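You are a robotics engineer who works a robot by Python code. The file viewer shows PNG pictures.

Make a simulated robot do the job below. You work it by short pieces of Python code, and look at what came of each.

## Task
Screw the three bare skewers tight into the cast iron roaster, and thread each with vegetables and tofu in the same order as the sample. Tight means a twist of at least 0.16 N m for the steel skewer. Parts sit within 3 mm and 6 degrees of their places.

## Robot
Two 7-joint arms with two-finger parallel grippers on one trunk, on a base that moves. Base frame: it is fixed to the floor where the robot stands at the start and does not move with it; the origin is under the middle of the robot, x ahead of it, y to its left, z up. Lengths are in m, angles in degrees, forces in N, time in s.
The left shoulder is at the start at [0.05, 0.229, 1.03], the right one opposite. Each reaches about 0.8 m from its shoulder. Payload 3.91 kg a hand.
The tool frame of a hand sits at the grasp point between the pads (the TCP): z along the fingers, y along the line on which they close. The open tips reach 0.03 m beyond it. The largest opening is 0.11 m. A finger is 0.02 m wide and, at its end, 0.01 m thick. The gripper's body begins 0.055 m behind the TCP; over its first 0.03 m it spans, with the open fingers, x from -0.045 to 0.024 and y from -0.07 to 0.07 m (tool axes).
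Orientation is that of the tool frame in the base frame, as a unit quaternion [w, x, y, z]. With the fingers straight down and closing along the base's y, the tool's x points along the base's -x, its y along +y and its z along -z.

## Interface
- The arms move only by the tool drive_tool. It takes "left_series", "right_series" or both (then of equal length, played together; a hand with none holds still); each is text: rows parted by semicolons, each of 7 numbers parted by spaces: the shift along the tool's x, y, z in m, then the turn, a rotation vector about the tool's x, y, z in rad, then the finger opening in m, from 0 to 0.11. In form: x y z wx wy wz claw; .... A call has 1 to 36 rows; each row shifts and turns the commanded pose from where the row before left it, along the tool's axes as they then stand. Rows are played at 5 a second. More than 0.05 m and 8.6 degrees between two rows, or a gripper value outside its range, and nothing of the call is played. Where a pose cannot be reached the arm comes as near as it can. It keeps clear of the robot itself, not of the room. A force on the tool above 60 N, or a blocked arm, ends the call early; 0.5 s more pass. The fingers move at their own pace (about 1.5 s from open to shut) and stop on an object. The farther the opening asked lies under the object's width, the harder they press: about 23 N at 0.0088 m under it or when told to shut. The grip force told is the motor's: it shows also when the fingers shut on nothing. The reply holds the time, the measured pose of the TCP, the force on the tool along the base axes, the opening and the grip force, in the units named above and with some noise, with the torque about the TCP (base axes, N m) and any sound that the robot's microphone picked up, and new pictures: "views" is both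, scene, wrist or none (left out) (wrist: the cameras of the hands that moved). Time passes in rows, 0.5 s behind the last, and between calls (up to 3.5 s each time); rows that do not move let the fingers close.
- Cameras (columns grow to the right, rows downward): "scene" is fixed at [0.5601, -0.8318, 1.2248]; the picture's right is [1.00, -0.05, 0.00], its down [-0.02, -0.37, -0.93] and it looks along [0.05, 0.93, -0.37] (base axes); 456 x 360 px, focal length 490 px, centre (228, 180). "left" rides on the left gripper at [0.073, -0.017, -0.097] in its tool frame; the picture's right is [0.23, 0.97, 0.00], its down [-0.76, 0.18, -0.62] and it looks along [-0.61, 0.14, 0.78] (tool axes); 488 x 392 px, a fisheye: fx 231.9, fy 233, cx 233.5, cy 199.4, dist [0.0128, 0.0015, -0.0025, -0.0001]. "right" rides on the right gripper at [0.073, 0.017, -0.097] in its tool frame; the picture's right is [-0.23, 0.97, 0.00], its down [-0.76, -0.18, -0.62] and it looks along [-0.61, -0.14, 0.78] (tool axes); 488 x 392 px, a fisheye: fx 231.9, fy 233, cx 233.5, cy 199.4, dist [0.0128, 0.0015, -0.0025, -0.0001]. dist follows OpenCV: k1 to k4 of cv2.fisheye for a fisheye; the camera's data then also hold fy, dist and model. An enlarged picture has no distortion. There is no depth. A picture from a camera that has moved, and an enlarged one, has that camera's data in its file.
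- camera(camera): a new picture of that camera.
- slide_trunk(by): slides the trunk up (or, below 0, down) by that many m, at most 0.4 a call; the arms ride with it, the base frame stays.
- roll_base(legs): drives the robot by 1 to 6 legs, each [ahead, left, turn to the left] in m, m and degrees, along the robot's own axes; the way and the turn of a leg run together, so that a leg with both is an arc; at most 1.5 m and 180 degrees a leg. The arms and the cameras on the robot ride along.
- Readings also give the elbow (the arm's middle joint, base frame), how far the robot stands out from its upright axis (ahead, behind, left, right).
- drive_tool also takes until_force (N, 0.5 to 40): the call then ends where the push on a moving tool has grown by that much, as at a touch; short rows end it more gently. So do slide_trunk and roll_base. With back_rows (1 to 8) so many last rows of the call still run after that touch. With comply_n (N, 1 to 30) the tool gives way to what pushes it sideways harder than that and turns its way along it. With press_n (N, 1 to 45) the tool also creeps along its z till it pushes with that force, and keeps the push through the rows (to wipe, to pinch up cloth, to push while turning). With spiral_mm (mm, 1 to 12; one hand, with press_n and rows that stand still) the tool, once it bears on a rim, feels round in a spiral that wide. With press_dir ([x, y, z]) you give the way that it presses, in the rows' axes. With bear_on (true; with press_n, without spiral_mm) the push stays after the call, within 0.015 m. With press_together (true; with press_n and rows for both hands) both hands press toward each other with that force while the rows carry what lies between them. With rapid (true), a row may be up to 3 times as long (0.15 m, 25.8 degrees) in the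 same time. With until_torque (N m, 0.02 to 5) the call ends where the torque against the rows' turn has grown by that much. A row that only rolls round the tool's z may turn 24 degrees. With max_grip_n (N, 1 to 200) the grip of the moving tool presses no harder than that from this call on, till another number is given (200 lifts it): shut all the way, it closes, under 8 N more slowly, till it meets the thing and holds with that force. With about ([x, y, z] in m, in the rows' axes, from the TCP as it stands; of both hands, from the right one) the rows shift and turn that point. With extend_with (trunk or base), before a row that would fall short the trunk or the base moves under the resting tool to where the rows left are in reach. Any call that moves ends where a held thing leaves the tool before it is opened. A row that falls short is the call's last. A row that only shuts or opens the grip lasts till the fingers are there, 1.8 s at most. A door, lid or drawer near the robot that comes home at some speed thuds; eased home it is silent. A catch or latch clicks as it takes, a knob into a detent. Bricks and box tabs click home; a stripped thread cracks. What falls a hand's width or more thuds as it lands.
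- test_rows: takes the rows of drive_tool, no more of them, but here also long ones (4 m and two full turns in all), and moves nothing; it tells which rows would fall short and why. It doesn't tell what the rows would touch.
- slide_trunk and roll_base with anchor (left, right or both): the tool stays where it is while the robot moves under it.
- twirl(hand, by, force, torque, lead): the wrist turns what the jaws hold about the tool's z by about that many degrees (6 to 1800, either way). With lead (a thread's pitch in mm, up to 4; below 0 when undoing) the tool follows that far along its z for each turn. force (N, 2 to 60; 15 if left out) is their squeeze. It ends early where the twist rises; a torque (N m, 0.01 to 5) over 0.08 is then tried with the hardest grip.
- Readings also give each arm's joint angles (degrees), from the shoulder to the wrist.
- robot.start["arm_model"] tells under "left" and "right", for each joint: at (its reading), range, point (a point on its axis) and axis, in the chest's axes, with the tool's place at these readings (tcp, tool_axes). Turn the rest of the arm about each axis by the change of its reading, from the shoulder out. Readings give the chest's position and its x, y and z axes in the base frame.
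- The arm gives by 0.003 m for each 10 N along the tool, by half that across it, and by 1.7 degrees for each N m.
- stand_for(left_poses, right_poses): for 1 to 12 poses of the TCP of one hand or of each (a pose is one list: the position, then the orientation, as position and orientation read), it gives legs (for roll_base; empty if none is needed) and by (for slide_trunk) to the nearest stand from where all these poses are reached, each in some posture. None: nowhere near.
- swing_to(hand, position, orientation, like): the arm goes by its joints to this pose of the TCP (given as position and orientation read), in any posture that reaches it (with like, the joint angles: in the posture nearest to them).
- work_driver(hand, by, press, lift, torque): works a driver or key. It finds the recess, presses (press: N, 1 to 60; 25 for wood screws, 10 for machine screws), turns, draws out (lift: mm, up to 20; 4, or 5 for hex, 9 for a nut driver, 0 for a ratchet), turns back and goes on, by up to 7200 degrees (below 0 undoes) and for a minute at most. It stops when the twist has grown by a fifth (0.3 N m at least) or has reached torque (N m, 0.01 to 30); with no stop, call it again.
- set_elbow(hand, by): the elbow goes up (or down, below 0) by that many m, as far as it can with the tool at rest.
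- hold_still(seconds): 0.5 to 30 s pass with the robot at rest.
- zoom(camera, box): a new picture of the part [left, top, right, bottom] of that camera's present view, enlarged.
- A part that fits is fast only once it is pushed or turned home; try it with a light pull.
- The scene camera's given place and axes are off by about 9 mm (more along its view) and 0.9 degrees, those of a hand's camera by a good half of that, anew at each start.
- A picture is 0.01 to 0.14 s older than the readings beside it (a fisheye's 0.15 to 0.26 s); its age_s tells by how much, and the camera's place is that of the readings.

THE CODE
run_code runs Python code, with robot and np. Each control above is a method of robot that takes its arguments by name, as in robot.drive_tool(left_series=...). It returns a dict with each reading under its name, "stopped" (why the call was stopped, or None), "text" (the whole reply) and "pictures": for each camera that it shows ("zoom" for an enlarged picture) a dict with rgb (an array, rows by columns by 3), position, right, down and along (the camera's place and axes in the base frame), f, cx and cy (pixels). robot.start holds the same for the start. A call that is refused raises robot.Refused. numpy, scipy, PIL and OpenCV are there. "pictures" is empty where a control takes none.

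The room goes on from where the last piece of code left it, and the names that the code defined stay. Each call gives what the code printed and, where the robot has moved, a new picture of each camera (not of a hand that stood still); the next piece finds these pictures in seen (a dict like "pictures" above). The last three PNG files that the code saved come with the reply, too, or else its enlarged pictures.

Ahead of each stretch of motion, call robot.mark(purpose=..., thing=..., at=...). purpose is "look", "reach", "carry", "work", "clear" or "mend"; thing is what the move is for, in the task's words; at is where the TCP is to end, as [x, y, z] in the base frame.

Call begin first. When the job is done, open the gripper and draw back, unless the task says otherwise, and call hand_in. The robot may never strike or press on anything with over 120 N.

Request:
begin()

```text
The code runs in /workdir/runs/start0.
time_s: 0.0
left_position: [0.5546, 0.2121, 1.0328]
left_orientation: [0.0, 0.0, 1.0, 0.0]
left_contact_force: [0.7, -0.3, 0.2]
left_wrist_torque: [0.02, 0.01, -0.01]
left_finger_gap: 0.1101
left_finger_force: 0.2
left_joint angles: [102.1, 28.1, -72.9, 63.2, 89.6, -115.2, 36.6]
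left_elbow: [0.3255, 0.3602, 1.0935]
right_position: [0.3589, -0.2114, 1.0571]
right_orientation: [0.0, 0.0, 1.0, 0.0]
right_contact_force: [0.1, -0.3, 0.4]
right_wrist_torque: [-0.01, 0.02, 0.01]
right_finger_gap: 0.1102
right_finger_force: 0.1
right_joint angles: [110.4, 50.3, -72.1, 111.4, -63.3, 115.2, -110.7]
right_elbow: [0.2453, -0.457, 1.11]
trunk travel left (down, up): [-0.25, 0.253]
robot x, y, heading: [0.0024, -0.0013, -0.0]
stands out: [0.603, 0.295, 0.428, 0.523]
chest position: [-0.0003, -0.0004, 1.0298]
chest axes: [[1.0, 0.0, 0.0], [0.0, 1.0, 0.0], [0.0, 0.0, 1.0]]
at 0 s; pictures: scene, right, left
```

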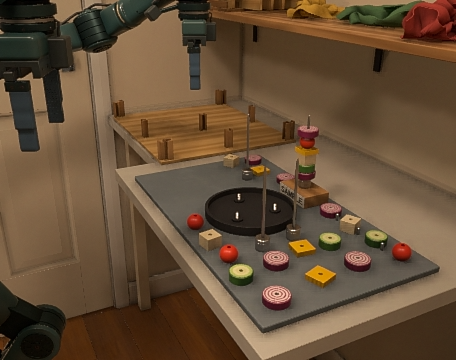

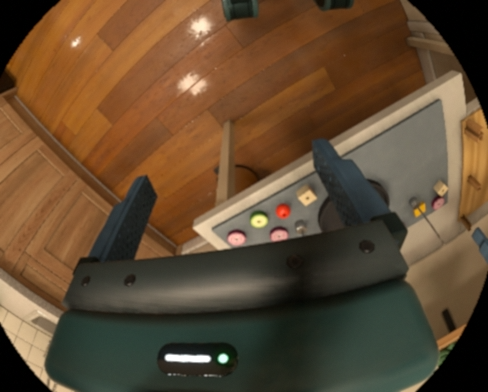

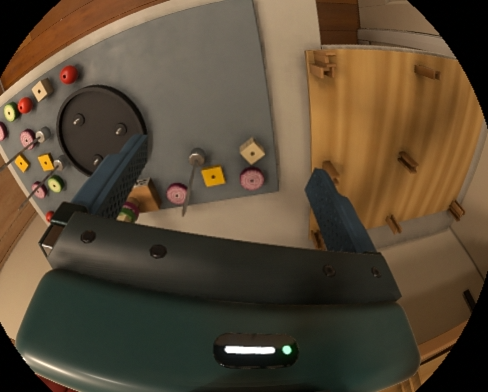

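```python
import numpy as np, cv2
from PIL import Image
print(robot.start.keys())
for k,v in robot.start['pictures'].items():
    print(k,{a:b for a,b in v.items() if a!='rgb'})
print(robot.start['arm_model'])
def Z(cam,box,name):
    r=robot.zoom(camera=cam,box=box); p=r['pictures']['zoom']
    Image.fromarray(p['rgb']).save(name); print({a:b for a,b in p.items() if a!='rgb'},p['rgb'].shape); return p
z1=Z('scene',[270,105,350,215],'z1.png')
z2=Z('scene',[180,160,320,320],'z2.png')
z3=Z('scene',[290,180,430,300],'z3.png')
```

```text
dict_keys(['stopped', 'text', 'time_s', 'left_position', 'left_orientation', 'left_contact_force', 'left_wrist_torque', 'left_finger_gap', 'left_finger_force', 'left_joint angles', 'left_elbow', 'right_position', 'right_orientation', 'right_contact_force', 'right_wrist_torque', 'right_finger_gap', 'right_finger_force', 'right_joint angles', 'right_elbow', 'trunk travel left (down, up)', 'robot x, y, heading', 'stands out', 'chest position', 'chest axes', 'pictures', 'arm_model'])
scene {'position': array([ 0.5601, -0.8318,  1.2248]), 'right': array([ 0.9985, -0.0541,  0.    ]), 'down': array([-0.0201, -0.3712, -0.9284]), 'along': array([ 0.0502,  0.927 , -0.3717]), 'f': 490.1, 'cx': 228.0, 'cy': 180.0, 'age_s': 0.066}
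right {'position': array([ 0.286 , -0.1945,  1.1524]), 'right': array([0.2256, 0.9742, 0.0014]), 'down': array([ 0.7605, -0.1771,  0.6247]), 'along': array([ 0.6089, -0.1399, -0.7808]), 'f': 231.9, 'cx': 233.5, 'cy': 199.4, 'fy': 233.0, 'dist': array([ 0.0128,  0.0015, -0.0025, -0.0001]), 'model': 'fisheye', 'age_s': 0.246}
left {'position': array([0.483 , 0.1954, 1.13  ]), 'right': array([-2.276e-01,  9.737e-01, -6.000e-04]), 'down': array([0.7617, 0.1784, 0.6229]), 'along': array([ 0.6067,  0.1415, -0.7823]), 'f': 231.9, 'cx': 233.5, 'cy': 199.4, 'fy': 233.0, 'dist': array([ 0.0128,  0.0015, -0.0025, -0.0001]), 'model': 'fisheye', 'age_s': 0.179}
{'left': {'at': [102.15, 28.09, -72.88, 63.19, 89.58, -115.17, 36.65], 'range': [[-66.0, 170.0], [-23.0, 147.0], [-147.0, 147.0], [2.0, 144.0], [-164.0, 164.0], [-115.0, 115.0], [-172.0, 172.0]], 'point': [[0.05, 0.1646, 0.0], [0.05, 0.229, 0.0], [0.1302, 0.2728, 0.0173], [0.3249, 0.3581, 0.0652], [0.4066, 0.3223, 0.1059], [0.5548, 0.2121, 0.1926], [0.5548, 0.2121, 0.1376]], 'axis': [[0.0, -1.0, 0.0], [-0.2104, 0.0, 0.9776], [-0.8625, -0.4708, -0.1856], [0.3366, -0.2597, -0.9051], [-0.7264, 0.5401, -0.425], [-0.5968, -0.8024, 0.0002], [0.0003, 0.0, 1.0]], 'slides': [False, False, False, False, False, False, False], 'tcp': [0.5548, 0.2121, 0.0026], 'tool_axes': [[-1.0, -0.0001, 0.0003], [-0.0001, 1.0, 0.0], [-0.0003, 0.0, -1.0]]}, 'right': {'at': [110.45, 50.29, -72.09, 111.37, -63.34, 115.16, -110.74], 'range': [[-66.0, 170.0], [-23.0, 147.0], [-147.0, 147.0], [2.0, 144.0], [-164.0, 164.0], [-115.0, 115.0], [-172.0, 172.0]], 'point': [[0.05, -0.1646, 0.0], [0.05, -0.229, 0.0], [0.1057, -0.3005, 0.0208], [0.2472, -0.4553, 0.0801], [0.2933, -0.3839, 0.129], [0.3587, -0.2112, 0.2157], [0.3587, -0.2113, 0.1607]], 'axis': [[0.0, -1.0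, 0.0], [0.3493, 0.0, -0.937], [0.5987, -0.7693, 0.2232], [-0.5541, -0.1965, 0.809], [0.3205, 0.8465, 0.4251], [-0.9352, 0.354, 0.0001], [-0.0001, -0.0001, -1.0]], 'slides': [False, False, False, False, False, False, False], 'tcp': [0.3586, -0.2113, 0.0257], 'tool_axes': [[-1.0, -0.0001, 0.0001], [-0.0001, 1.0, -0.0001], [-0.0001, -0.0001, -1.0]]}}
{'position': array([ 0.5601, -0.8318,  1.2248]), 'right': array([ 0.9985, -0.0541,  0.    ]), 'down': array([-0.0201, -0.3712, -0.9284]), 'along': array([ 0.0502,  0.927 , -0.3717]), 'f': 1603.9, 'cx': -40.4, 'cy': 245.5, 'age_s': 0.066} (360, 456, 3)
{'position': array([ 0.5601, -0.8318,  1.2248]), 'right': array([ 0.9985, -0.0541,  0.    ]), 'down': array([-0.0201, -0.3712, -0.9284]), 'along': array([ 0.0502,  0.927 , -0.3717]), 'f': 1102.7, 'cx': 178.5, 'cy': 45.0, 'age_s': 0.066} (360, 456, 3)
{'position': array([ 0.5601, -0.8318,  1.2248]), 'right': array([ 0.9985, -0.0541,  0.    ]), 'down': array([-0.0201, -0.3712, -0.9284]), 'along': array([ 0.0502,  0.927 , -0.3717]), 'f': 1470.3, 'cx': -168.0, 'cy': 0.0, 'age_s': 0.066} (360, 456, 3)
at 0 s; pictures: z1.png, z2.png, z3.png
```

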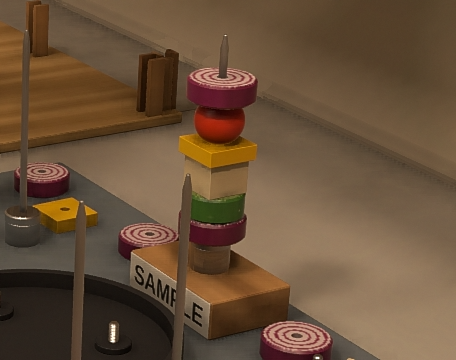

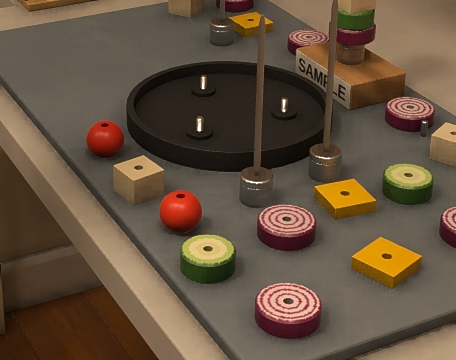

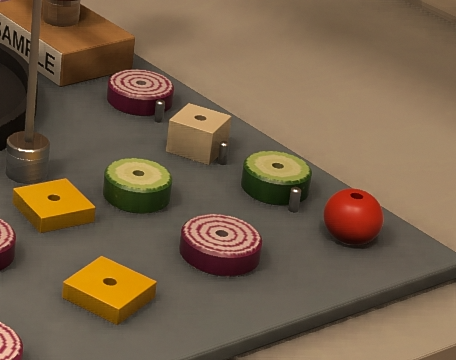

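```python
z4=Z('scene',[215,105,305,195],'z1.png')
z5=Z('left',[0,40,160,220],'z2.png')
z6=Z('left',[130,110,290,230],'z3.png')
```

```text
{'position': array([ 0.5601, -0.8318,  1.2248]), 'right': array([ 0.9985, -0.0541,  0.    ]), 'down': array([-0.0201, -0.3712, -0.9284]), 'along': array([ 0.0502,  0.927 , -0.3717]), 'f': 1960.4, 'cx': 100.0, 'cy': 300.0, 'age_s': 0.066} (360, 456, 3)
{'position': array([0.483 , 0.1954, 1.13  ]), 'right': array([-2.276e-01,  9.737e-01, -6.000e-04]), 'down': array([0.7617, 0.1784, 0.6229]), 'along': array([ 0.6067,  0.1415, -0.7823]), 'f': 214.0, 'cx': 458.7, 'cy': 458.7, 'age_s': 0.179} (488, 488, 3)
{'position': array([0.483 , 0.1954, 1.13  ]), 'right': array([-2.276e-01,  9.737e-01, -6.000e-04]), 'down': array([0.7617, 0.1784, 0.6229]), 'along': array([ 0.6067,  0.1415, -0.7823]), 'f': 638.9, 'cx': 321.2, 'cy': 336.9, 'age_s': 0.179} (488, 488, 3)
at 0 s; pictures: z1.png, z2.png, z3.png
```

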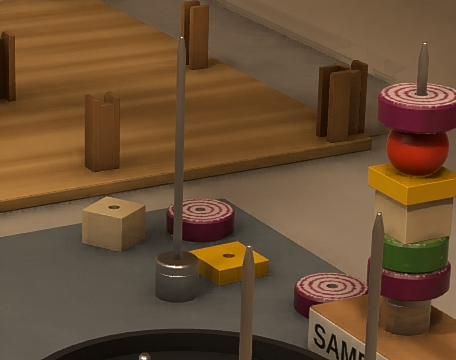

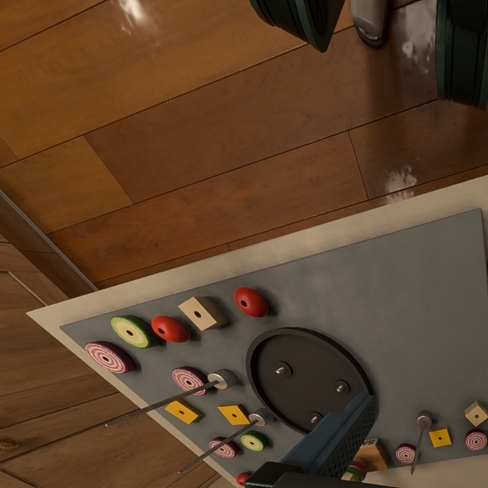

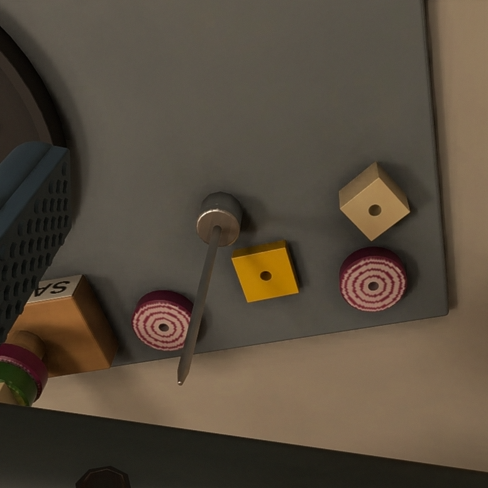

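```python
from scipy.spatial.transform import Rotation as Rot
def Rcam(p): return np.stack([p['right'],p['down'],p['along']],1)
def ray(p,u,v):
    if p.get('model')=='fisheye':
        K=np.array([[p['f'],0,p['cx']],[0,p['fy'],p['cy']],[0,0,1]])
        x=(u-p['cx'])/p['f']; y=(v-p['cy'])/p['fy']; td=np.hypot(x,y); t=td; k=p['dist']
        for _ in range(10):
            t=td/(1+k[0]*t**2+k[1]*t**4+k[2]*t**6+k[3]*t**8)
        d=np.array([np.sin(t)*x/max(td,1e-9),np.sin(t)*y/max(td,1e-9),np.cos(t)])
    else:
        d=np.array([(u-p['cx'])/p['f'],(v-p['cy'])/p.get('fy',p['f']),1.0])
    d=Rcam(p)@d
    return np.array(p['position'],float),d/np.linalg.norm(d)
def proj(p,P):
    P=np.asarray(P,float); c=(P-p['position'])@Rcam(p)
    if p.get('model')=='fisheye':
        r=np.hypot(c[...,0],c[...,1]); t=np.arctan2(r,c[...,2]); k=p['dist']
        td=t*(1+k[0]*t**2+k[1]*t**4+k[2]*t**6+k[3]*t**8)
        return np.stack([p['cx']+p['f']*td*c[...,0]/r,p['cy']+p['fy']*td*c[...,1]/r],-1)
    return np.stack([p['cx']+p['f']*c[...,0]/c[...,2],p['cy']+p.get('fy',p['f'])*c[...,1]/c[...,2]],-1)
def onz(p,u,v,z):
    o,d=ray(p,u,v); return o+d*(z-o[2])/d[2]
def tri(rays):
    A=np.zeros((3,3));b=np.zeros(3)
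    for o,d in rays:
        M=np.eye(3)-np.outer(d,d);A+=M;b+=M@o
    P=np.linalg.solve(A,b)
    return P,[round(float(np.linalg.norm(np.cross(P-o,d)))*1000,1) for o,d in rays]
def zoom(cam,box):
    return robot.zoom(camera=cam,box=[int(b) for b in box])['pictures']['zoom']
def save(p,name,s=1):
    im=p['rgb'] if isinstance(p,dict) else p
    if s!=1: im=cv2.resize(im,None,fx=s,fy=s,interpolation=cv2.INTER_CUBIC)
    Image.fromarray(im).save(name)
def mosaic(cam,box,tile,f):
    # pinhole mosaic with focal f
    l,t,r,b=box; zs=[]
    for y in range(t,b,tile[1]):
        for x in range(l,r,tile[0]):
            zs.append(zoom(cam,[x,y,x+tile[0],y+tile[1]]))
    return zs
def compose(zs,f,ubox):
    # ubox in normalised coordinates
    x0,y0,x1,y1=ubox
    W=int((x1-x0)*f);H=int((y1-y0)*f)
    out=np.zeros((H,W,3),np.uint8)
    for z in zs:
        s=f/z['f']
        M=np.array([[s,0,-z['cx']*s-x0*f],[0,s,-z['cy']*s-y0*f]])
        w=cv2.warpAffine(z['rgb'],M,(W,H),flags=cv2.INTER_LINEAR,borderMode=cv2.BORDER_REPLICATE)
        m=cv2.warpAffine(np.ones(z['rgb'].shape[:2],np.uint8),M,(W,H),flags=cv2.INTER_NEAREST)
        out[m>0]=w[m>0]
    p={k:zs[0][k] for k in ['position','right','down','along']}
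    p.update(rgb=out,f=f,cx=-x0*f,cy=-y0*f); return p
zs=mosaic('scene',[152,100,456,340],(76,60),0)
print([ (z['f'],z['cx'],z['cy']) for z in zs[:6]])
S0=compose(zs,490.1*5,[(170-228)/490.1,(100-180)/490.1,(440-228)/490.1,(330-180)/490.1])
save(S0,'S0.png'); print(S0['rgb'].shape)
```

```text
[(2940.5, 456.0, 480.0), (2940.5, 0.0, 480.0), (2940.5, -456.0, 480.0), (2940.5, -912.0, 480.0), (2940.5, 456.0, 120.0), (2940.5, 0.0, 120.0)]
(1150, 1350, 3)
at 0 s; pictures: S0.png
```

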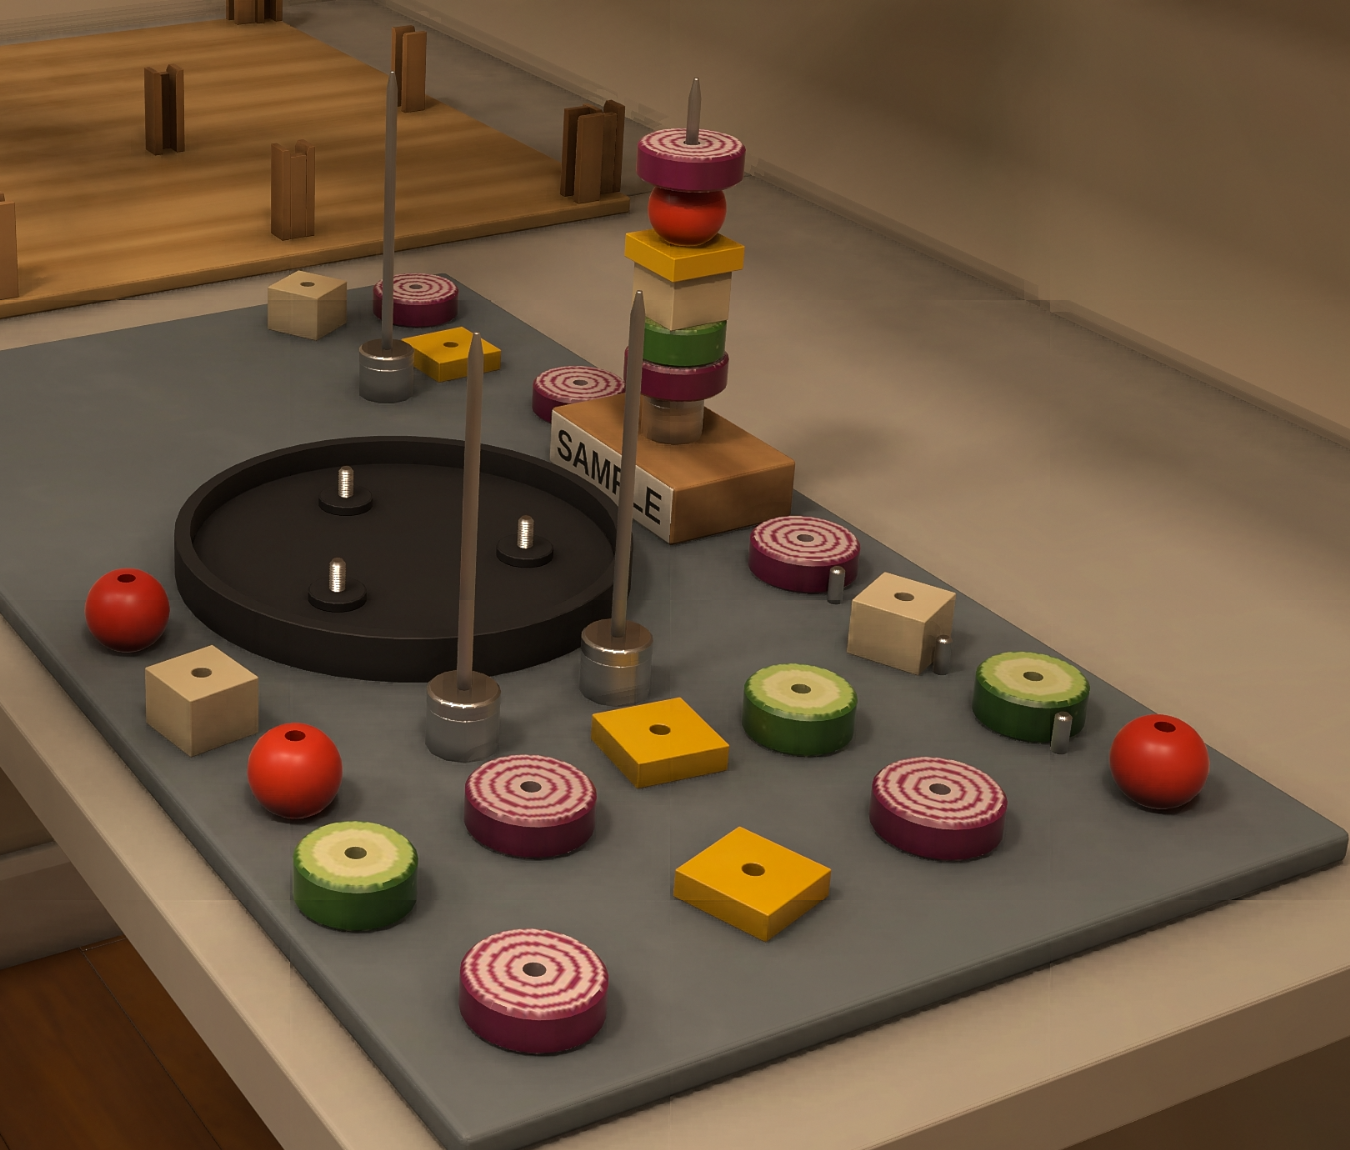

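```python
def virt(zs,R,f,W,H,cx=None,cy=None):
    # re-project zooms of one camera into a virtual pinhole camera with axes R (columns right, down, along)
    cx=W/2 if cx is None else cx; cy=H/2 if cy is None else cy
    u,v=np.meshgrid(np.arange(W),np.arange(H))
    d=np.stack([(u-cx)/f,(v-cy)/f,np.ones_like(u,float)],-1)@R.T
    out=np.zeros((H,W,3),np.uint8); best=np.zeros((H,W))
    for z in zs:
        c=d@Rcam(z)
        if z.get('model')=='fisheye':
            uv=proj(z,d+z['position']); uu,vv=uv[...,0],uv[...,1]; ok=np.ones((H,W),bool); q=1.0
        else:
            ok=c[...,2]>0.05; zz=np.where(ok,c[...,2],1)
            uu=z['cx']+z['f']*c[...,0]/zz; vv=z['cy']+z['f']*c[...,1]/zz; q=z['f']
        h,w=z['rgb'].shape[:2]
        ok&=(uu>=0)&(uu<=w-1)&(vv>=0)&(vv<=h-1)&(q>best)
        im=cv2.remap(z['rgb'],uu.astype(np.float32),vv.astype(np.float32),cv2.INTER_LINEAR)
        out[ok]=im[ok]; best[ok]=q
    return dict(rgb=out,position=np.array(zs[0]['position']),right=R[:,0],down=R[:,1],along=R[:,2],f=f,cx=cx,cy=cy)
RD=np.array([[0,-1,0],[-1,0,0],[0,0,-1.]]).T  # picture right = -y, down = -x
zl=[robot.start['pictures']['left']]
for x in range(0,280,50):
    for y in range(50,240,50):
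        try: zl.append(zoom('left',[x,y,x+60,y+60]))
        except Exception as e: print(x,y,e)
print([round(z['f']) for z in zl])
L0=virt(zl,RD,700,1400,1000,cx=150,cy=850); save(L0,'L0.png')
zr=[robot.start['pictures']['right']]
for x in range(210,460,50):
    for y in range(130,260,50):
        try: zr.append(zoom('right',[x,y,x+60,y+60]))
        except Exception as e: print(x,y,e)
R0=virt(zr,RD,900,1400,900,cx=1100,cy=1200); save(R0,'R0.png')
```

```text
[232, 297, 616, 736, 713, 803, 988, 1129, 1101, 1119, 1346, 1484, 1459, 1295, 1608, 1745, 1724, 1417, 1708, 1820, 1820, 1318, 1626, 1769, 1752]
at 0 s; pictures: L0.png, R0.png
```

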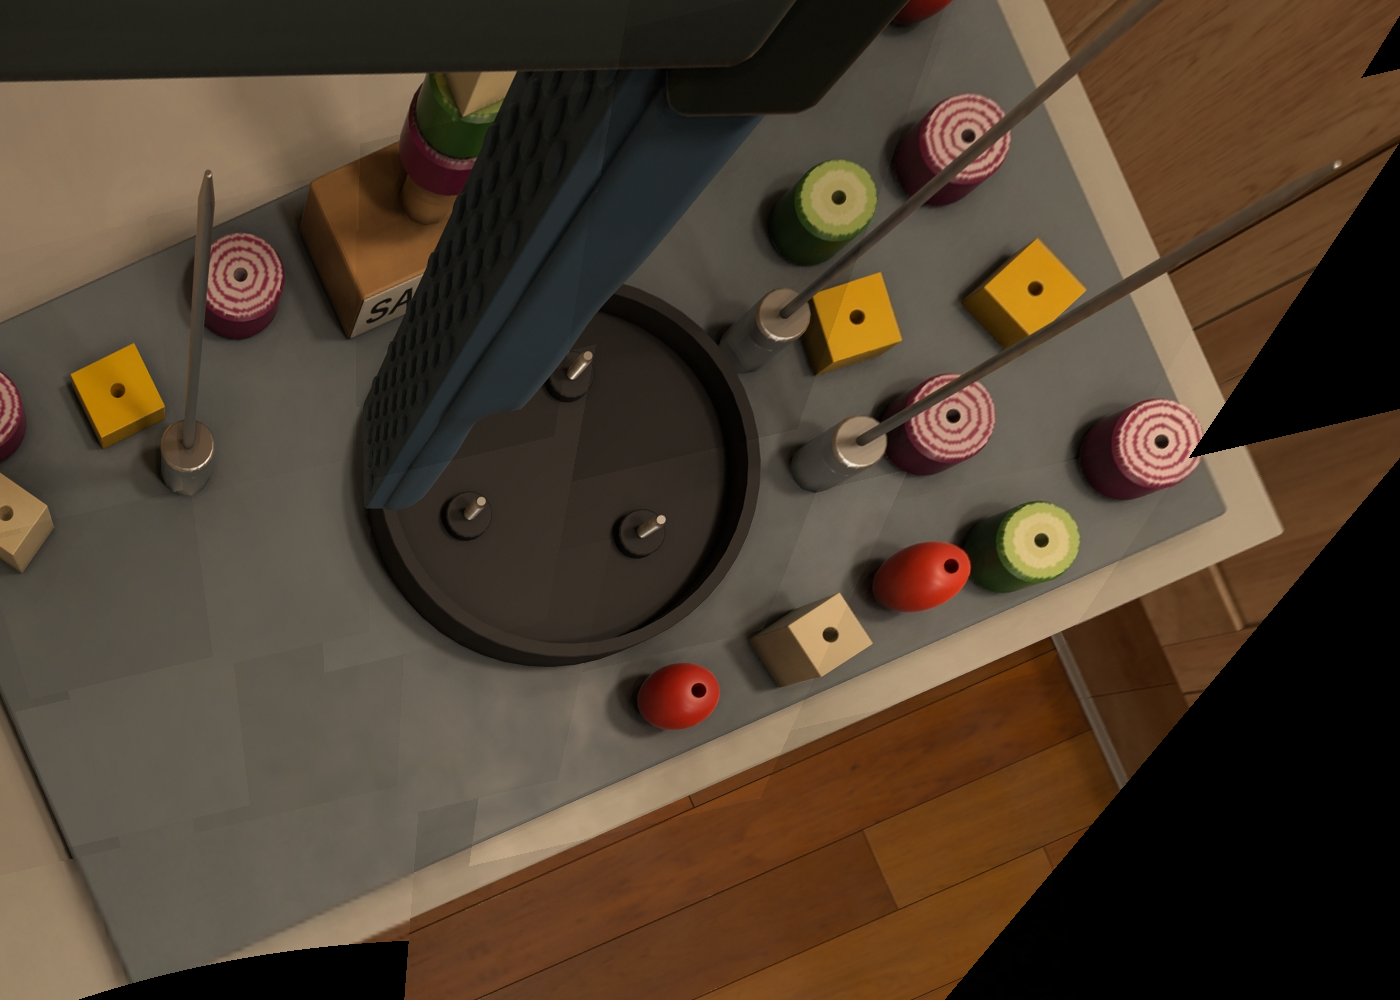

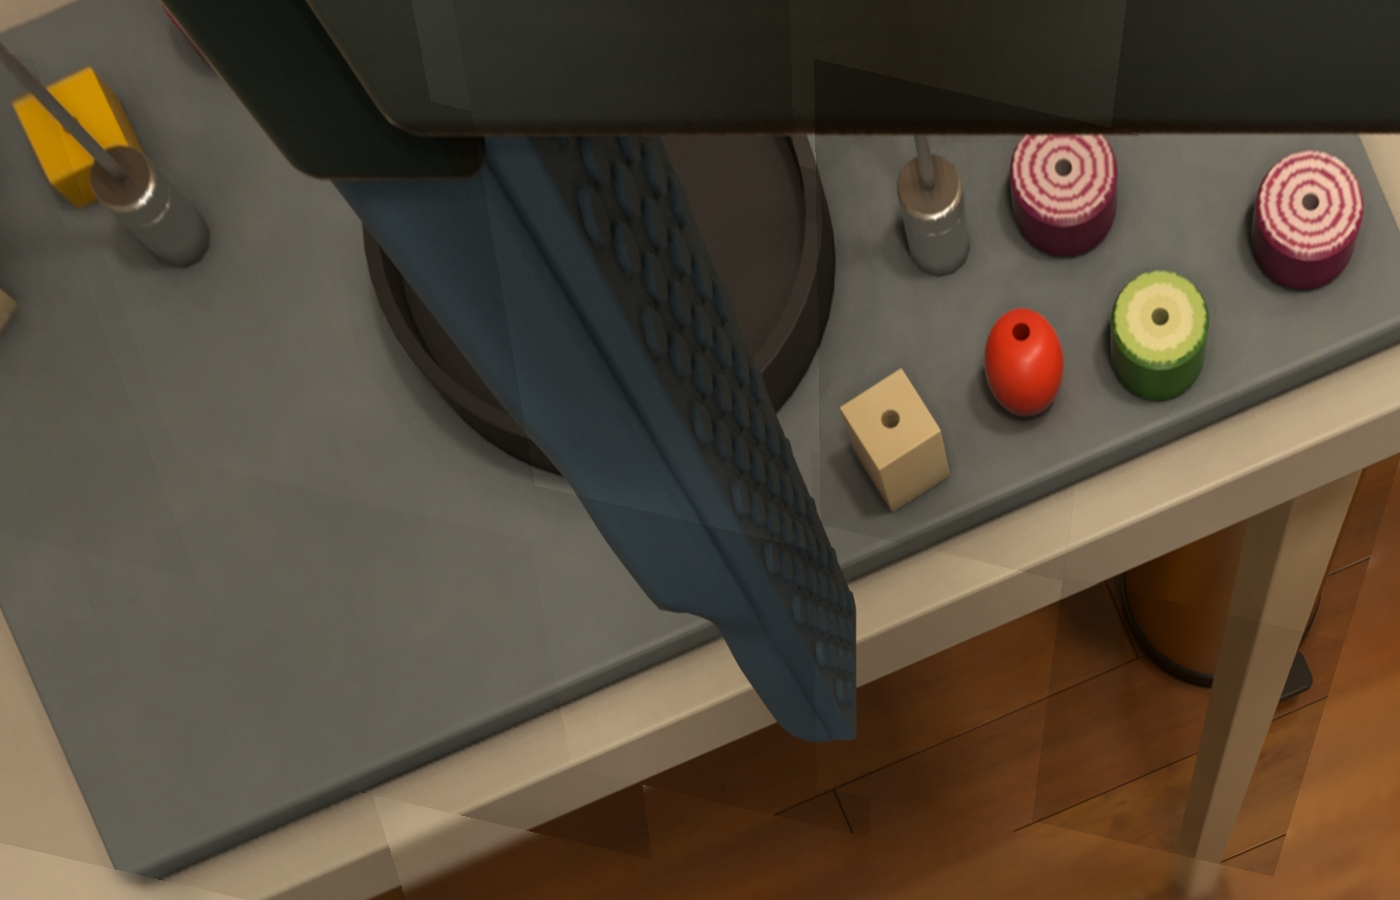

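```python
obs0={
'T1':dict(S=(126,578),L=(699,690)),
'F1':dict(S=(201,672),L=(830,634),R=(890,419)),
'T2':dict(S=(294,735),L=(951,566),R=(1021,331)),
'Z1':dict(S=(355,853),L=(1041,540),R=(1160,316)),
'O1':dict(S=(534,969),L=(1161,441),R=(1310,201)),
'O2':dict(S=(530,787),L=(953,416),R=(1063,167)),
'P1':dict(S=(753,869),L=(1035,288)),
'P2':dict(S=(660,729),L=(857,317)),
'Z2':dict(S=(801,689),L=(839,197)),
'O3':dict(S=(939,789),L=(968,135)),
'O5':dict(S=(580,382),L=(240,274)),
'P3':dict(S=(451,344),L=(118,390)),
'F3':dict(S=(307,284),L=(6,513)),
'sA':dict(S=(337,560),L=(661,520)),
'sB':dict(S=(346,468),L=(481,501)),
'sC':dict(S=(526,518),L=(587,355)),
'K1t':dict(S=(477,333),L=(1338,163)),
'K3t':dict(S=(392,71),L=(208,172)),
'K1b':dict(S=(464,688),L=(864,440),R=(927,184)),
'K2b':dict(S=(618,636),L=(786,313)),
'K3b':dict(S=(387,348),L=(188,445),R=(117,173)),
}
pics=dict(S=S0,L=L0,R=R0)
for k,o in obs0.items():
    P,e=tri([ray(pics[c],*uv) for c,uv in o.items()]); print(k,P.round(4),e)
from scipy.optimize import least_squares
def corr(p,x):
    q=dict(p); R=Rot.from_rotvec(x[3:6]).as_matrix()
    q['position']=p['position']+x[:3]
    for a in ['right','down','along']: q[a]=R@p[a]
    return q
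names=list(obs0)
X0=np.array([tri([ray(pics[c],*uv) for c,uv in obs0[k].items()])[0] for k in names])
def res(x):
    r=[]; ps={c:corr(pics[c],x[6*i:6*i+6]) for i,c in enumerate('SLR')}
    X=x[18:].reshape(-1,3)
    for k,P in zip(names,X):
        for c,uv in obs0[k].items(): r+=list((proj(ps[c],P)-uv)/1.0)
    for i,(sp,sr) in enumerate([(0.007,0.009),(0.003,0.005),(0.003,0.005)]):
        r+=list(x[6*i:6*i+3]/sp)+list(x[6*i+3:6*i+6]/sr)
    # same kinds have the same height
    for g in [['O1','O2','O3','O5'],['P1','P2','P3'],['F1','F3'],['T1','T2'],['Z1','Z2'],['sA','sB','sC'],['K1t','K3t'],['K1b','K2b','K3b']]:
        z=np.array([X[names.index(k),2] for k in g]); r+=list((z-z.mean())/0.0005)
    return np.array(r)
sol=least_squares(res,np.r_[np.zeros(18),X0.ravel()],x_scale=0.001)
print(sol.cost,sol.x[:18].reshape(3,6).round(4))
X=dict(zip(names,sol.x[18:].reshape(-1,3)))
for k in X: print(k,X[k].round(4))
S0c=corr(S0,sol.x[:6]);L0c=corr(L0,sol.x[6:12]);R0c=corr(R0,sol.x[12:18])
```

```text
T1 [ 0.5469 -0.0339  0.8376] [2.8, 2.8]
F1 [ 0.5728 -0.1079  0.8276] [9.4, 8.4, 10.7]
T2 [ 0.601  -0.1566  0.8312] [8.6, 8.4, 10.1]
Z1 [ 0.6163 -0.2079  0.8209] [7.6, 8.2, 9.4]
O1 [ 0.6616 -0.2643  0.8183] [6.7, 7.9, 9.1]
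O2 [ 0.6739 -0.171   0.819 ] [8.0, 7.8, 10.3]
P1 [ 0.7352 -0.2019  0.8157] [0.1, 0.1]
P2 [ 0.7217 -0.1202  0.8179] [0.9, 0.9]
Z2 [ 0.7715 -0.1072  0.8236] [1.9, 1.9]
O3 [ 0.8015 -0.1676  0.8201] [1.3, 1.3]
O5 [0.7365 0.157  0.8304] [5.4, 5.4]
P3 [0.686  0.2097 0.8302] [5.0, 5.0]
F3 [0.6237 0.2545 0.846 ] [3.6, 3.6]
sA [ 0.6216 -0.0196  0.8355] [0.2, 0.2]
sB [0.6296 0.0574 0.8383] [1.0, 1.0]
sC [0.6939 0.011  0.8353] [2.1, 2.1]
K1t [ 0.6578 -0.1047  0.954 ] [1.5, 1.5]
K3t [0.6537 0.1819 0.9631] [6.6, 6.6]
K1b [ 0.6585 -0.1219  0.8275] [8.3, 7.3, 10.3]
K2b [ 0.7144 -0.0772  0.8305] [1.3, 1.3]
K3b [0.6574 0.173  0.8338] [11.0, 6.8, 13.5]
14.792901617729012 [[ 0.0069 -0.0044 -0.0023 -0.0233 -0.0034  0.001 ]
 [-0.0011 -0.0017  0.0003  0.0051 -0.0012 -0.0071]
 [-0.0002  0.0025  0.0001 -0.0023  0.0046  0.005 ]]
T1 [ 0.5517 -0.0497  0.8174]
F1 [ 0.5773 -0.1122  0.8131]
T2 [ 0.606  -0.1617  0.8175]
Z1 [ 0.6216 -0.214   0.8076]
O1 [ 0.6675 -0.2714  0.8059]
O2 [ 0.68   -0.1766  0.8057]
P1 [ 0.7418 -0.2195  0.8018]
P2 [ 0.7293 -0.1368  0.8017]
Z2 [ 0.7798 -0.123   0.8077]
O3 [ 0.8091 -0.1842  0.806 ]
O5 [0.7493 0.1518 0.8058]
P3 [0.6988 0.2089 0.8017]
F3 [0.6354 0.2596 0.8134]
sA [ 0.6287 -0.0349  0.8153]
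sB [0.638  0.0455 0.8153]
sC [ 0.7032 -0.0025  0.8152]
K1t [ 0.6647 -0.1264  0.9405]
K3t [0.6659 0.1777 0.9406]
K1b [ 0.6645 -0.1268  0.8136]
K2b [ 0.7224 -0.0933  0.8134]
K3b [0.6661 0.1767 0.8134]
at 0 s; pictures: none, as the robot has not moved
```

```python
X['T3']=onz(S0c,1164,726,0.8174);X['Z3']=onz(S0c,1033,676,0.8077);X['F2']=onz(S0c,904,597,0.8132);X['O4']=onz(S0c,805,538,0.8058);X['O6']=onz(S0c,415,286,0.8058)
for k in ['T3','Z3','F2','O4','O6']: print(k,X[k].round(4))
# mat height from the corner seen in S0 and L0, and in L0 and R0
print('corner',tri([ray(S0c,462,1138),ray(L0c,1225,512)]))
def zat(p,u,v,xy):
    o,d=ray(p,u,v); t=np.dot(np.array(xy)-o[:2],d[:2])/np.dot(d[:2],d[:2]); return o+t*d
def sz(p,px,P): return px/p['f']*np.dot(P-p['position'],p['along'])
for k,w in [('O1',147),('O2',131),('O3',137),('Z1',125),('Z2',113),('T1',83),('T2',94),('T3',98),('K1b',74),('K2b',71)]: print(k,'dia',round(sz(S0c,w,X[k]),4))
print('hole',sz(S0c,24,X['O1']),'rod',sz(S0c,15,X['K1b']),'stud',sz(S0c,16,X['sA']))
def edge_z(k,u,v,r):
    d=X[k][:2]-S0c['position'][:2]; d/=np.linalg.norm(d); return zat(S0c,u,v,X[k][:2]-d*r)
print('O1 bottom',edge_z('O1',534,1051,0.021),'Z1 bottom',edge_z('Z1',355,930,0.019),'K1 bottom',edge_z('K1b',463,759,0.012))
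print('boss top',zat(S0c,337,592,X['sA'][:2]))
for nm,uvs,z in [('F1',[(147,668),(211,647),(258,677),(192,699)],0.8132),('F2',[(852,603),(886,573),(955,590),(922,620)],0.8132),('F3',[(268,286),(300,271),(347,281),(317,298)],0.8132),
   ('P1',[(675,874),(740,827),(831,869),(767,916)],0.8017),('P2',[(592,712),(680,698),(729,743),(638,762)],0.8017)]:
    c=np.array([onz(S0c,*uv,z) for uv in uvs]); e=np.roll(c,-1,0)-c
    print(nm,np.linalg.norm(e,axis=1).round(4),np.degrees(np.arctan2(e[:,1],e[:,0])).round(1))
c=np.array([onz(L0c,*uv,0.8017) for uv in [(71,371),(135,344),(165,405),(101,432)]]); e=np.roll(c,-1,0)-c
print('P3',np.linalg.norm(e,axis=1).round(4),np.degrees(np.arctan2(e[:,1],e[:,0])).round(1))
for uv in [(836,601),(941,672),(1060,751)]: print('pin',onz(S0c,*uv,0.79).round(4))
for uv in [(462,1138),(1345,835),(455,283),(0,600)]: print('mat',onz(S0c,*uv,0.79).round(4))
for uv in [(672,541),(794,512),(552,462)]: print('block',onz(S0c,*uv,0.79).round(4))
print('table corner',onz(L0c,1283,531,0.78),onz(L0c,470,865,0.78))
Z('scene',[0,0,228,180],'z1.png')
```

```text
T3 [ 0.886  -0.1683  0.8174]
Z3 [ 0.8614 -0.1176  0.8077]
F2 [ 0.8301 -0.0688  0.8132]
O4 [ 0.8106 -0.0054  0.8058]
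O6 [0.6888 0.2755 0.8058]
corner (array([ 0.64144955, -0.32314368,  0.79092092]), [0.1, 0.1])
O1 dia 0.0412
O2 dia 0.0414
O3 dia 0.0433
Z1 dia 0.0376
Z2 dia 0.0382
T1 dia 0.0298
T2 dia 0.0299
T3 dia 0.0315
K1b dia 0.0247
K2b dia 0.0246
hole 0.006732215697594833 rod 0.00500071475451256 stud 0.005868943037445504
O1 bottom [ 0.66493643 -0.29229075  0.79406592] Z1 bottom [ 0.62027702 -0.23296277  0.79331368] K1 bottom [ 0.66355606 -0.13879321  0.79322987]
boss top [ 0.62885393 -0.03492156  0.80214786]
F1 [0.0259 0.0264 0.0262 0.0261] [  31.9  -54.5 -148.6  124.7]
F2 [0.0293 0.0256 0.0287 0.0253] [  50.5  -34.1 -130.2  147.2]
F3 [0.026  0.0263 0.0274 0.0281] [  50.8  -34.3 -125.3  142.6]
P1 [0.0352 0.0329 0.034  0.0321] [  44.1  -46.9 -137.3  135.1]
P2 [0.0325 0.0316 0.0338 0.0337] [  14.1  -71.  -162.1  106.6]
P3 [0.0326 0.032  0.0326 0.032 ] [ -67.7 -154.3  112.3   25.7]
pin [ 0.8184 -0.0274  0.79  ]
pin [ 0.842  -0.0827  0.79  ]
pin [ 0.8662 -0.1376  0.79  ]
mat [ 0.6417 -0.322   0.79  ]
mat [ 0.9396 -0.192   0.79  ]
mat [0.7141 0.3211 0.79  ]
mat [ 0.5034 -0.0126  0.79  ]
block [0.7664 0.0257 0.79  ]
block [0.8213 0.0498 0.79  ]
block [0.7302 0.1026 0.79  ]
table corner [ 0.63677064 -0.36823925  0.78      ] [0.47374181 0.03581577 0.78      ]
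{'position': array([ 0.5601, -0.8318,  1.2248]), 'right': array([ 0.9985, -0.0541,  0.    ]), 'down': array([-0.0201, -0.3712, -0.9284]), 'along': array([ 0.0502,  0.927 , -0.3717]), 'f': 980.2, 'cx': 456.0, 'cy': 360.0, 'age_s': 0.066} (360, 456, 3)
at 0 s; pictures: z1.png
```

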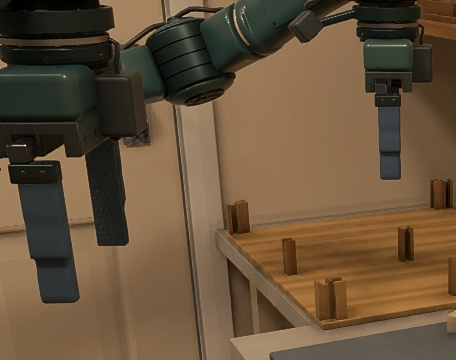

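```python
zs=[zoom('scene',[x,y,x+76,y+60]) for x in (140,210) for y in (0,55)]
G=compose(zs,490.1*7,[(140-228)/490.1,(0-180)/490.1,(240-228)/490.1,(100-180)/490.1])
Gc=corr(G,sol.x[:6]); im=G['rgb'].copy()
tcp=np.array(robot.start['left_position'])
for x in np.arange(-0.1,0.101,0.025):
    for z in np.arange(-0.15,0.031,0.025):
        u,v=proj(Gc,tcp+[-x,0,-z]); cv2.circle(im,(int(u),int(v)),2,(255,255,0) if abs(x)>1e-6 and abs(z)>1e-6 else (255,0,0),-1)
save(im,'G.png')
zs=[zoom('scene',[x,y,x+76,y+60]) for x in (0,70) for y in (0,55,110)]
G2=compose(zs,490.1*5,[(0-228)/490.1,(0-180)/490.1,(140-228)/490.1,(160-180)/490.1]); save(G2,'G2.png')
```

```text
at 0 s; pictures: G.png, G2.png
```

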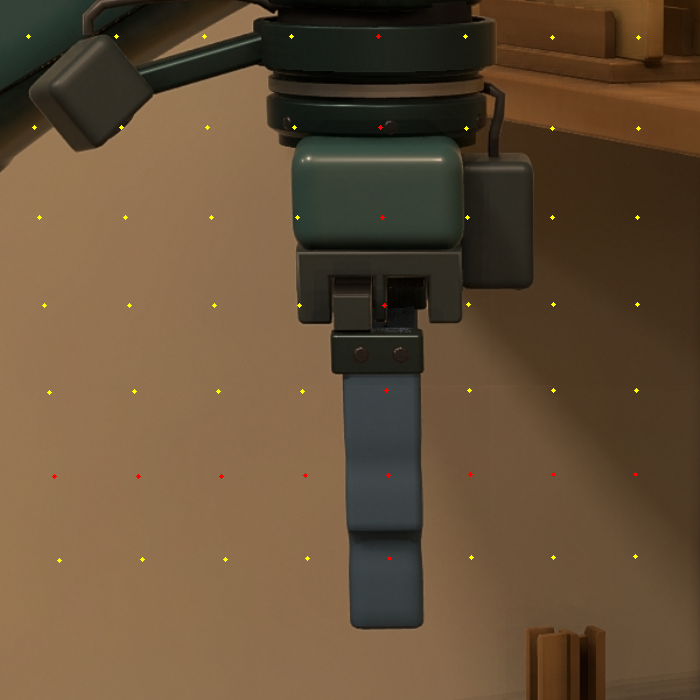

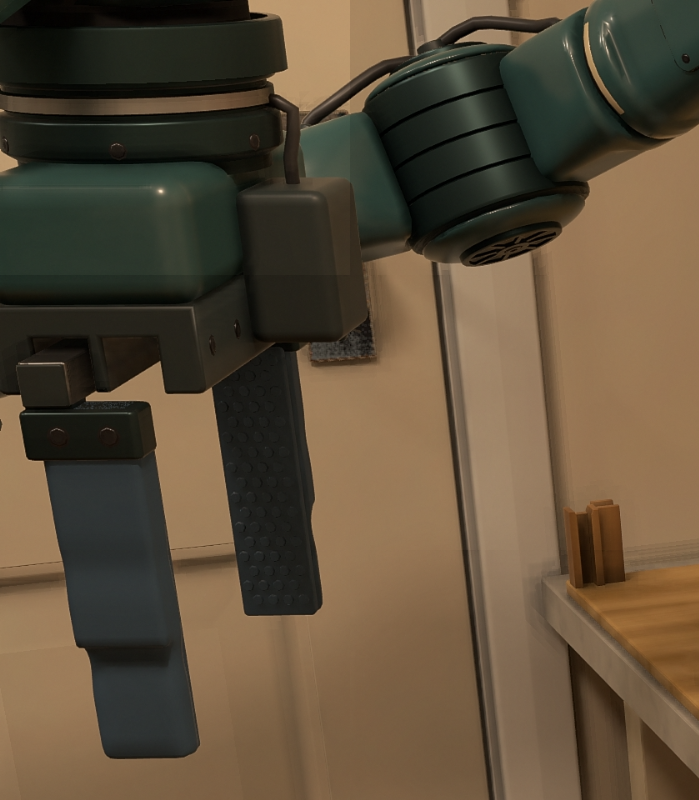

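```python
zs=[zoom('scene',[x,y,x+152,y+120]) for x in (0,152,304) for y in (0,120,240)]
Sall=compose(zs,490.1*3,[(0-228)/490.1,(0-180)/490.1,(456-228)/490.1,(360-180)/490.1]); save(Sall,'Sall.png')
Sallc=corr(Sall,sol.x[:6])
zs=[zoom('right',[x,y,x+130,y+110]) for x in (150,260) for y in (0,)]
Rb=virt([robot.start['pictures']['right']]+zs,RD,500,900,700,cx=600,cy=300); save(Rb,'Rb.png')
```

```text
at 0 s; pictures: Sall.png, Rb.png
```

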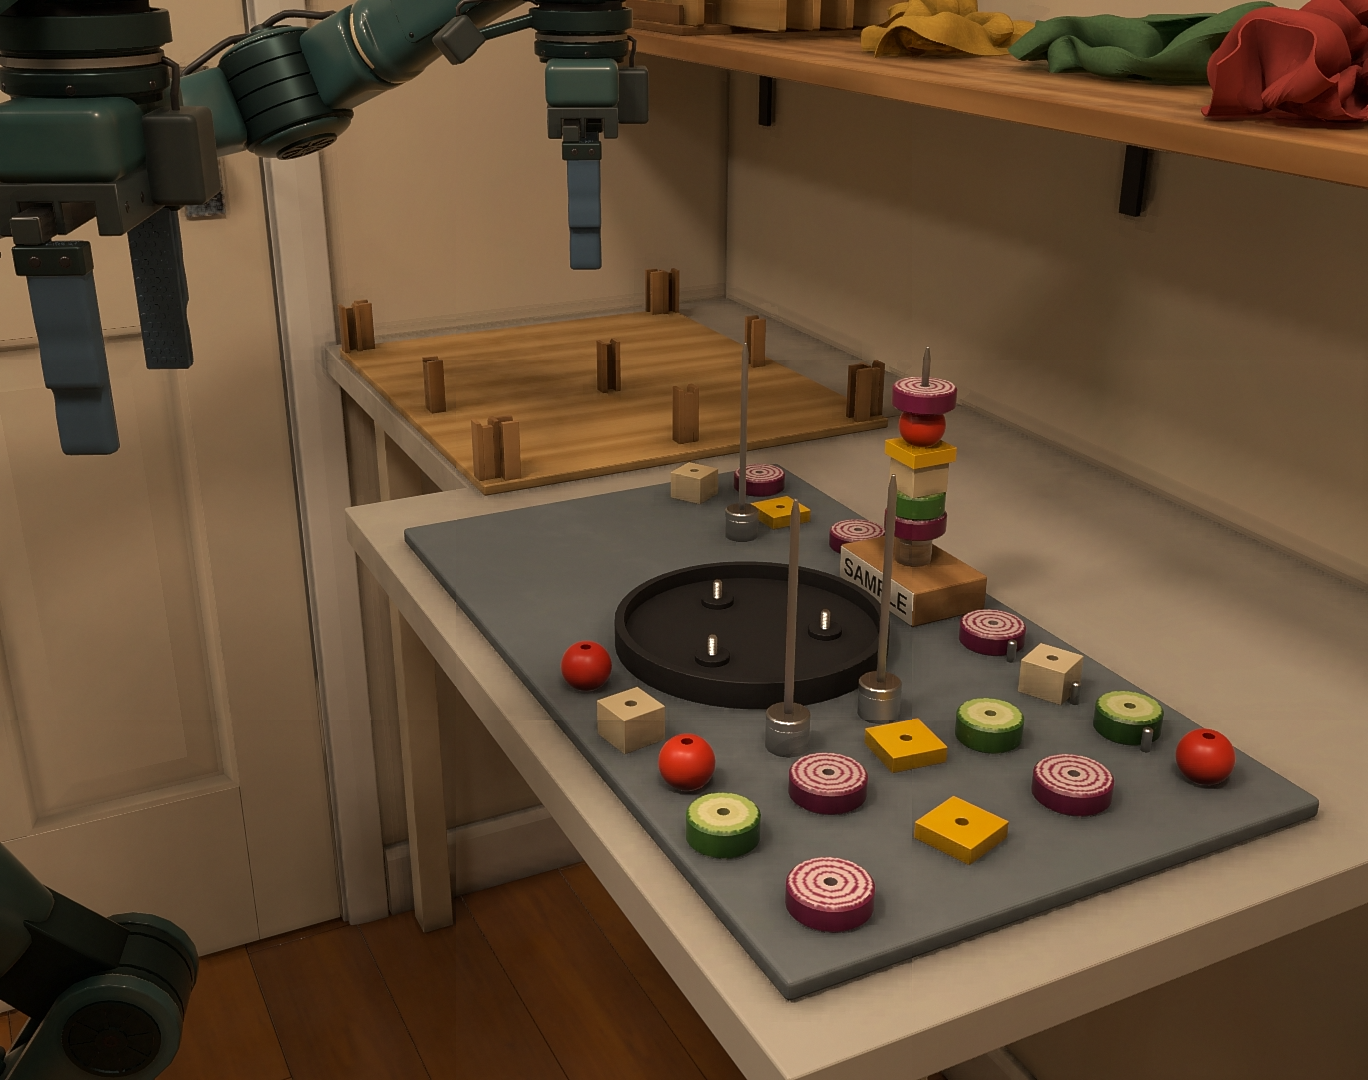

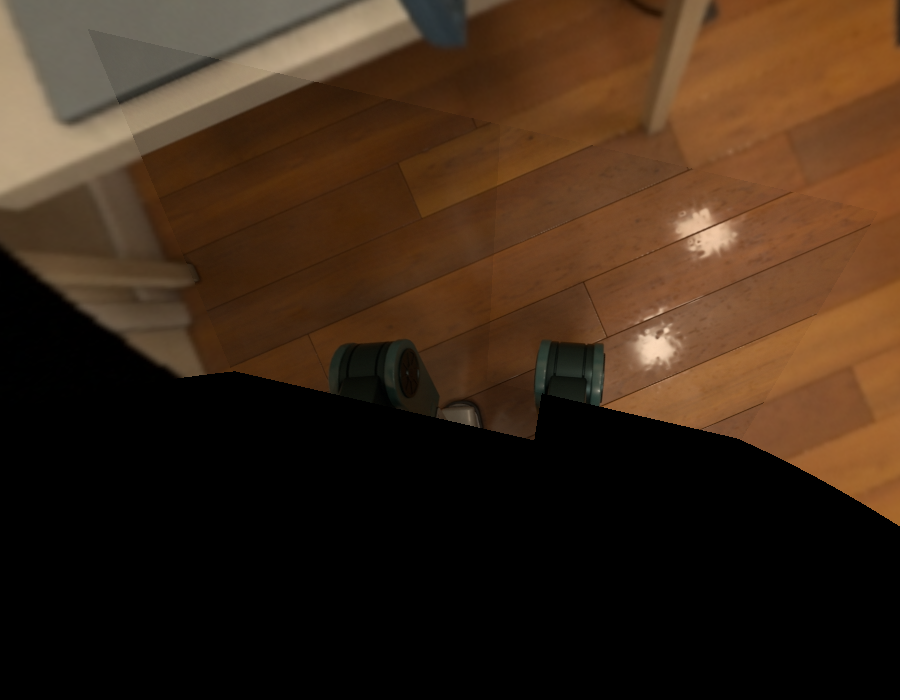

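```python
H0=22.5
def T2B(u,v): a=np.radians(H0); return np.array([u*np.cos(a)-v*np.sin(a),u*np.sin(a)+v*np.cos(a)])
def B2T(P): a=np.radians(H0); return np.array([P[0]*np.cos(a)+P[1]*np.sin(a),-P[0]*np.sin(a)+P[1]*np.cos(a),*P[2:]])
def onu(p,u,v,U):
    o,d=ray(p,u,v); o=B2T(o); d=B2T(d); return o+d*(U-o[0])/d[0]
for uv in [(727,298),(960,405),(1368,600)]: print('wall foot',B2T(onz(Sallc,*uv,0.78)).round(3))
for uv in [(347,510),(760,1075),(405,530),(790,993),(1318,800)]: print('edges',B2T(onz(Sallc,*uv,0.78 if uv[0] in(347,760) else 0.792)).round(3))
Uw=B2T(onz(Sallc,727,298,0.78))[0]
print('shelf back',onu(Sallc,860,28,Uw),onu(Sallc,1130,215,Uw-0.01))
for U in [0.7,0.75,0.8,0.85,0.9]: print(U,onu(Sallc,640,55,U).round(3),onu(Sallc,1360,185,U).round(3),onu(Sallc,640,32,U).round(3),onu(Sallc,1360,152,U).round(3))
for k in X: print(k,B2T(X[k]).round(3))
print('sample tip',B2T(zat(S0c,696,79,T2B(0.738,-0.232))), B2T(onz(S0c,676,432,0.817)))
```

```text
wall foot [1.032 0.614 0.78 ]
wall foot [1.042 0.133 0.78 ]
wall foot [ 1.042 -0.356  0.78 ]
edges [0.433 0.113 0.78 ]
edges [ 0.438 -0.578  0.78 ]
edges [0.457 0.025 0.792]
edges [ 0.466 -0.551  0.792]
edges [ 0.793 -0.539  0.792]
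shelf back [1.03150648 0.33387447 1.11645945] [ 1.02150648 -0.09275217  1.00510286]
0.7 [0.7   0.129 1.118] [ 0.7   -0.573  1.124] [0.7   0.128 1.135] [ 0.7   -0.57   1.137]
0.75 [0.75  0.241 1.107] [ 0.75  -0.531  1.114] [0.75  0.241 1.126] [ 0.75  -0.527  1.128]
0.8 [0.8   0.354 1.097] [ 0.8   -0.489  1.104] [0.8   0.354 1.118] [ 0.8   -0.485  1.119]
0.85 [0.85  0.467 1.086] [ 0.85  -0.447  1.095] [0.85  0.466 1.109] [ 0.85  -0.443  1.111]
0.9 [0.9   0.579 1.076] [ 0.9   -0.404  1.085] [0.9   0.579 1.1  ] [ 0.9   -0.401  1.102]
T1 [ 0.491 -0.257  0.817]
F1 [ 0.49  -0.325  0.813]
T2 [ 0.498 -0.381  0.818]
Z1 [ 0.492 -0.436  0.808]
O1 [ 0.513 -0.506  0.806]
O2 [ 0.561 -0.423  0.806]
P1 [ 0.601 -0.487  0.802]
P2 [ 0.621 -0.406  0.802]
Z2 [ 0.673 -0.412  0.808]
O3 [ 0.677 -0.48   0.806]
O5 [ 0.75  -0.147  0.806]
P3 [ 0.726 -0.074  0.802]
F3 [ 0.686 -0.003  0.813]
sA [ 0.567 -0.273  0.815]
sB [ 0.607 -0.202  0.815]
sC [ 0.649 -0.271  0.815]
K1t [ 0.566 -0.371  0.94 ]
K3t [ 0.683 -0.091  0.941]
K1b [ 0.565 -0.371  0.814]
K2b [ 0.632 -0.363  0.813]
K3b [ 0.683 -0.092  0.813]
T3 [ 0.754 -0.495  0.817]
Z3 [ 0.751 -0.438  0.808]
F2 [ 0.741 -0.381  0.813]
O4 [ 0.747 -0.315  0.806]
O6 [ 0.742 -0.009  0.806]
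sample tip [ 0.73938892 -0.23298323  0.96680237] [ 0.74347907 -0.2309466   0.817     ]
at 0 s; pictures: none, as the robot has not moved
```

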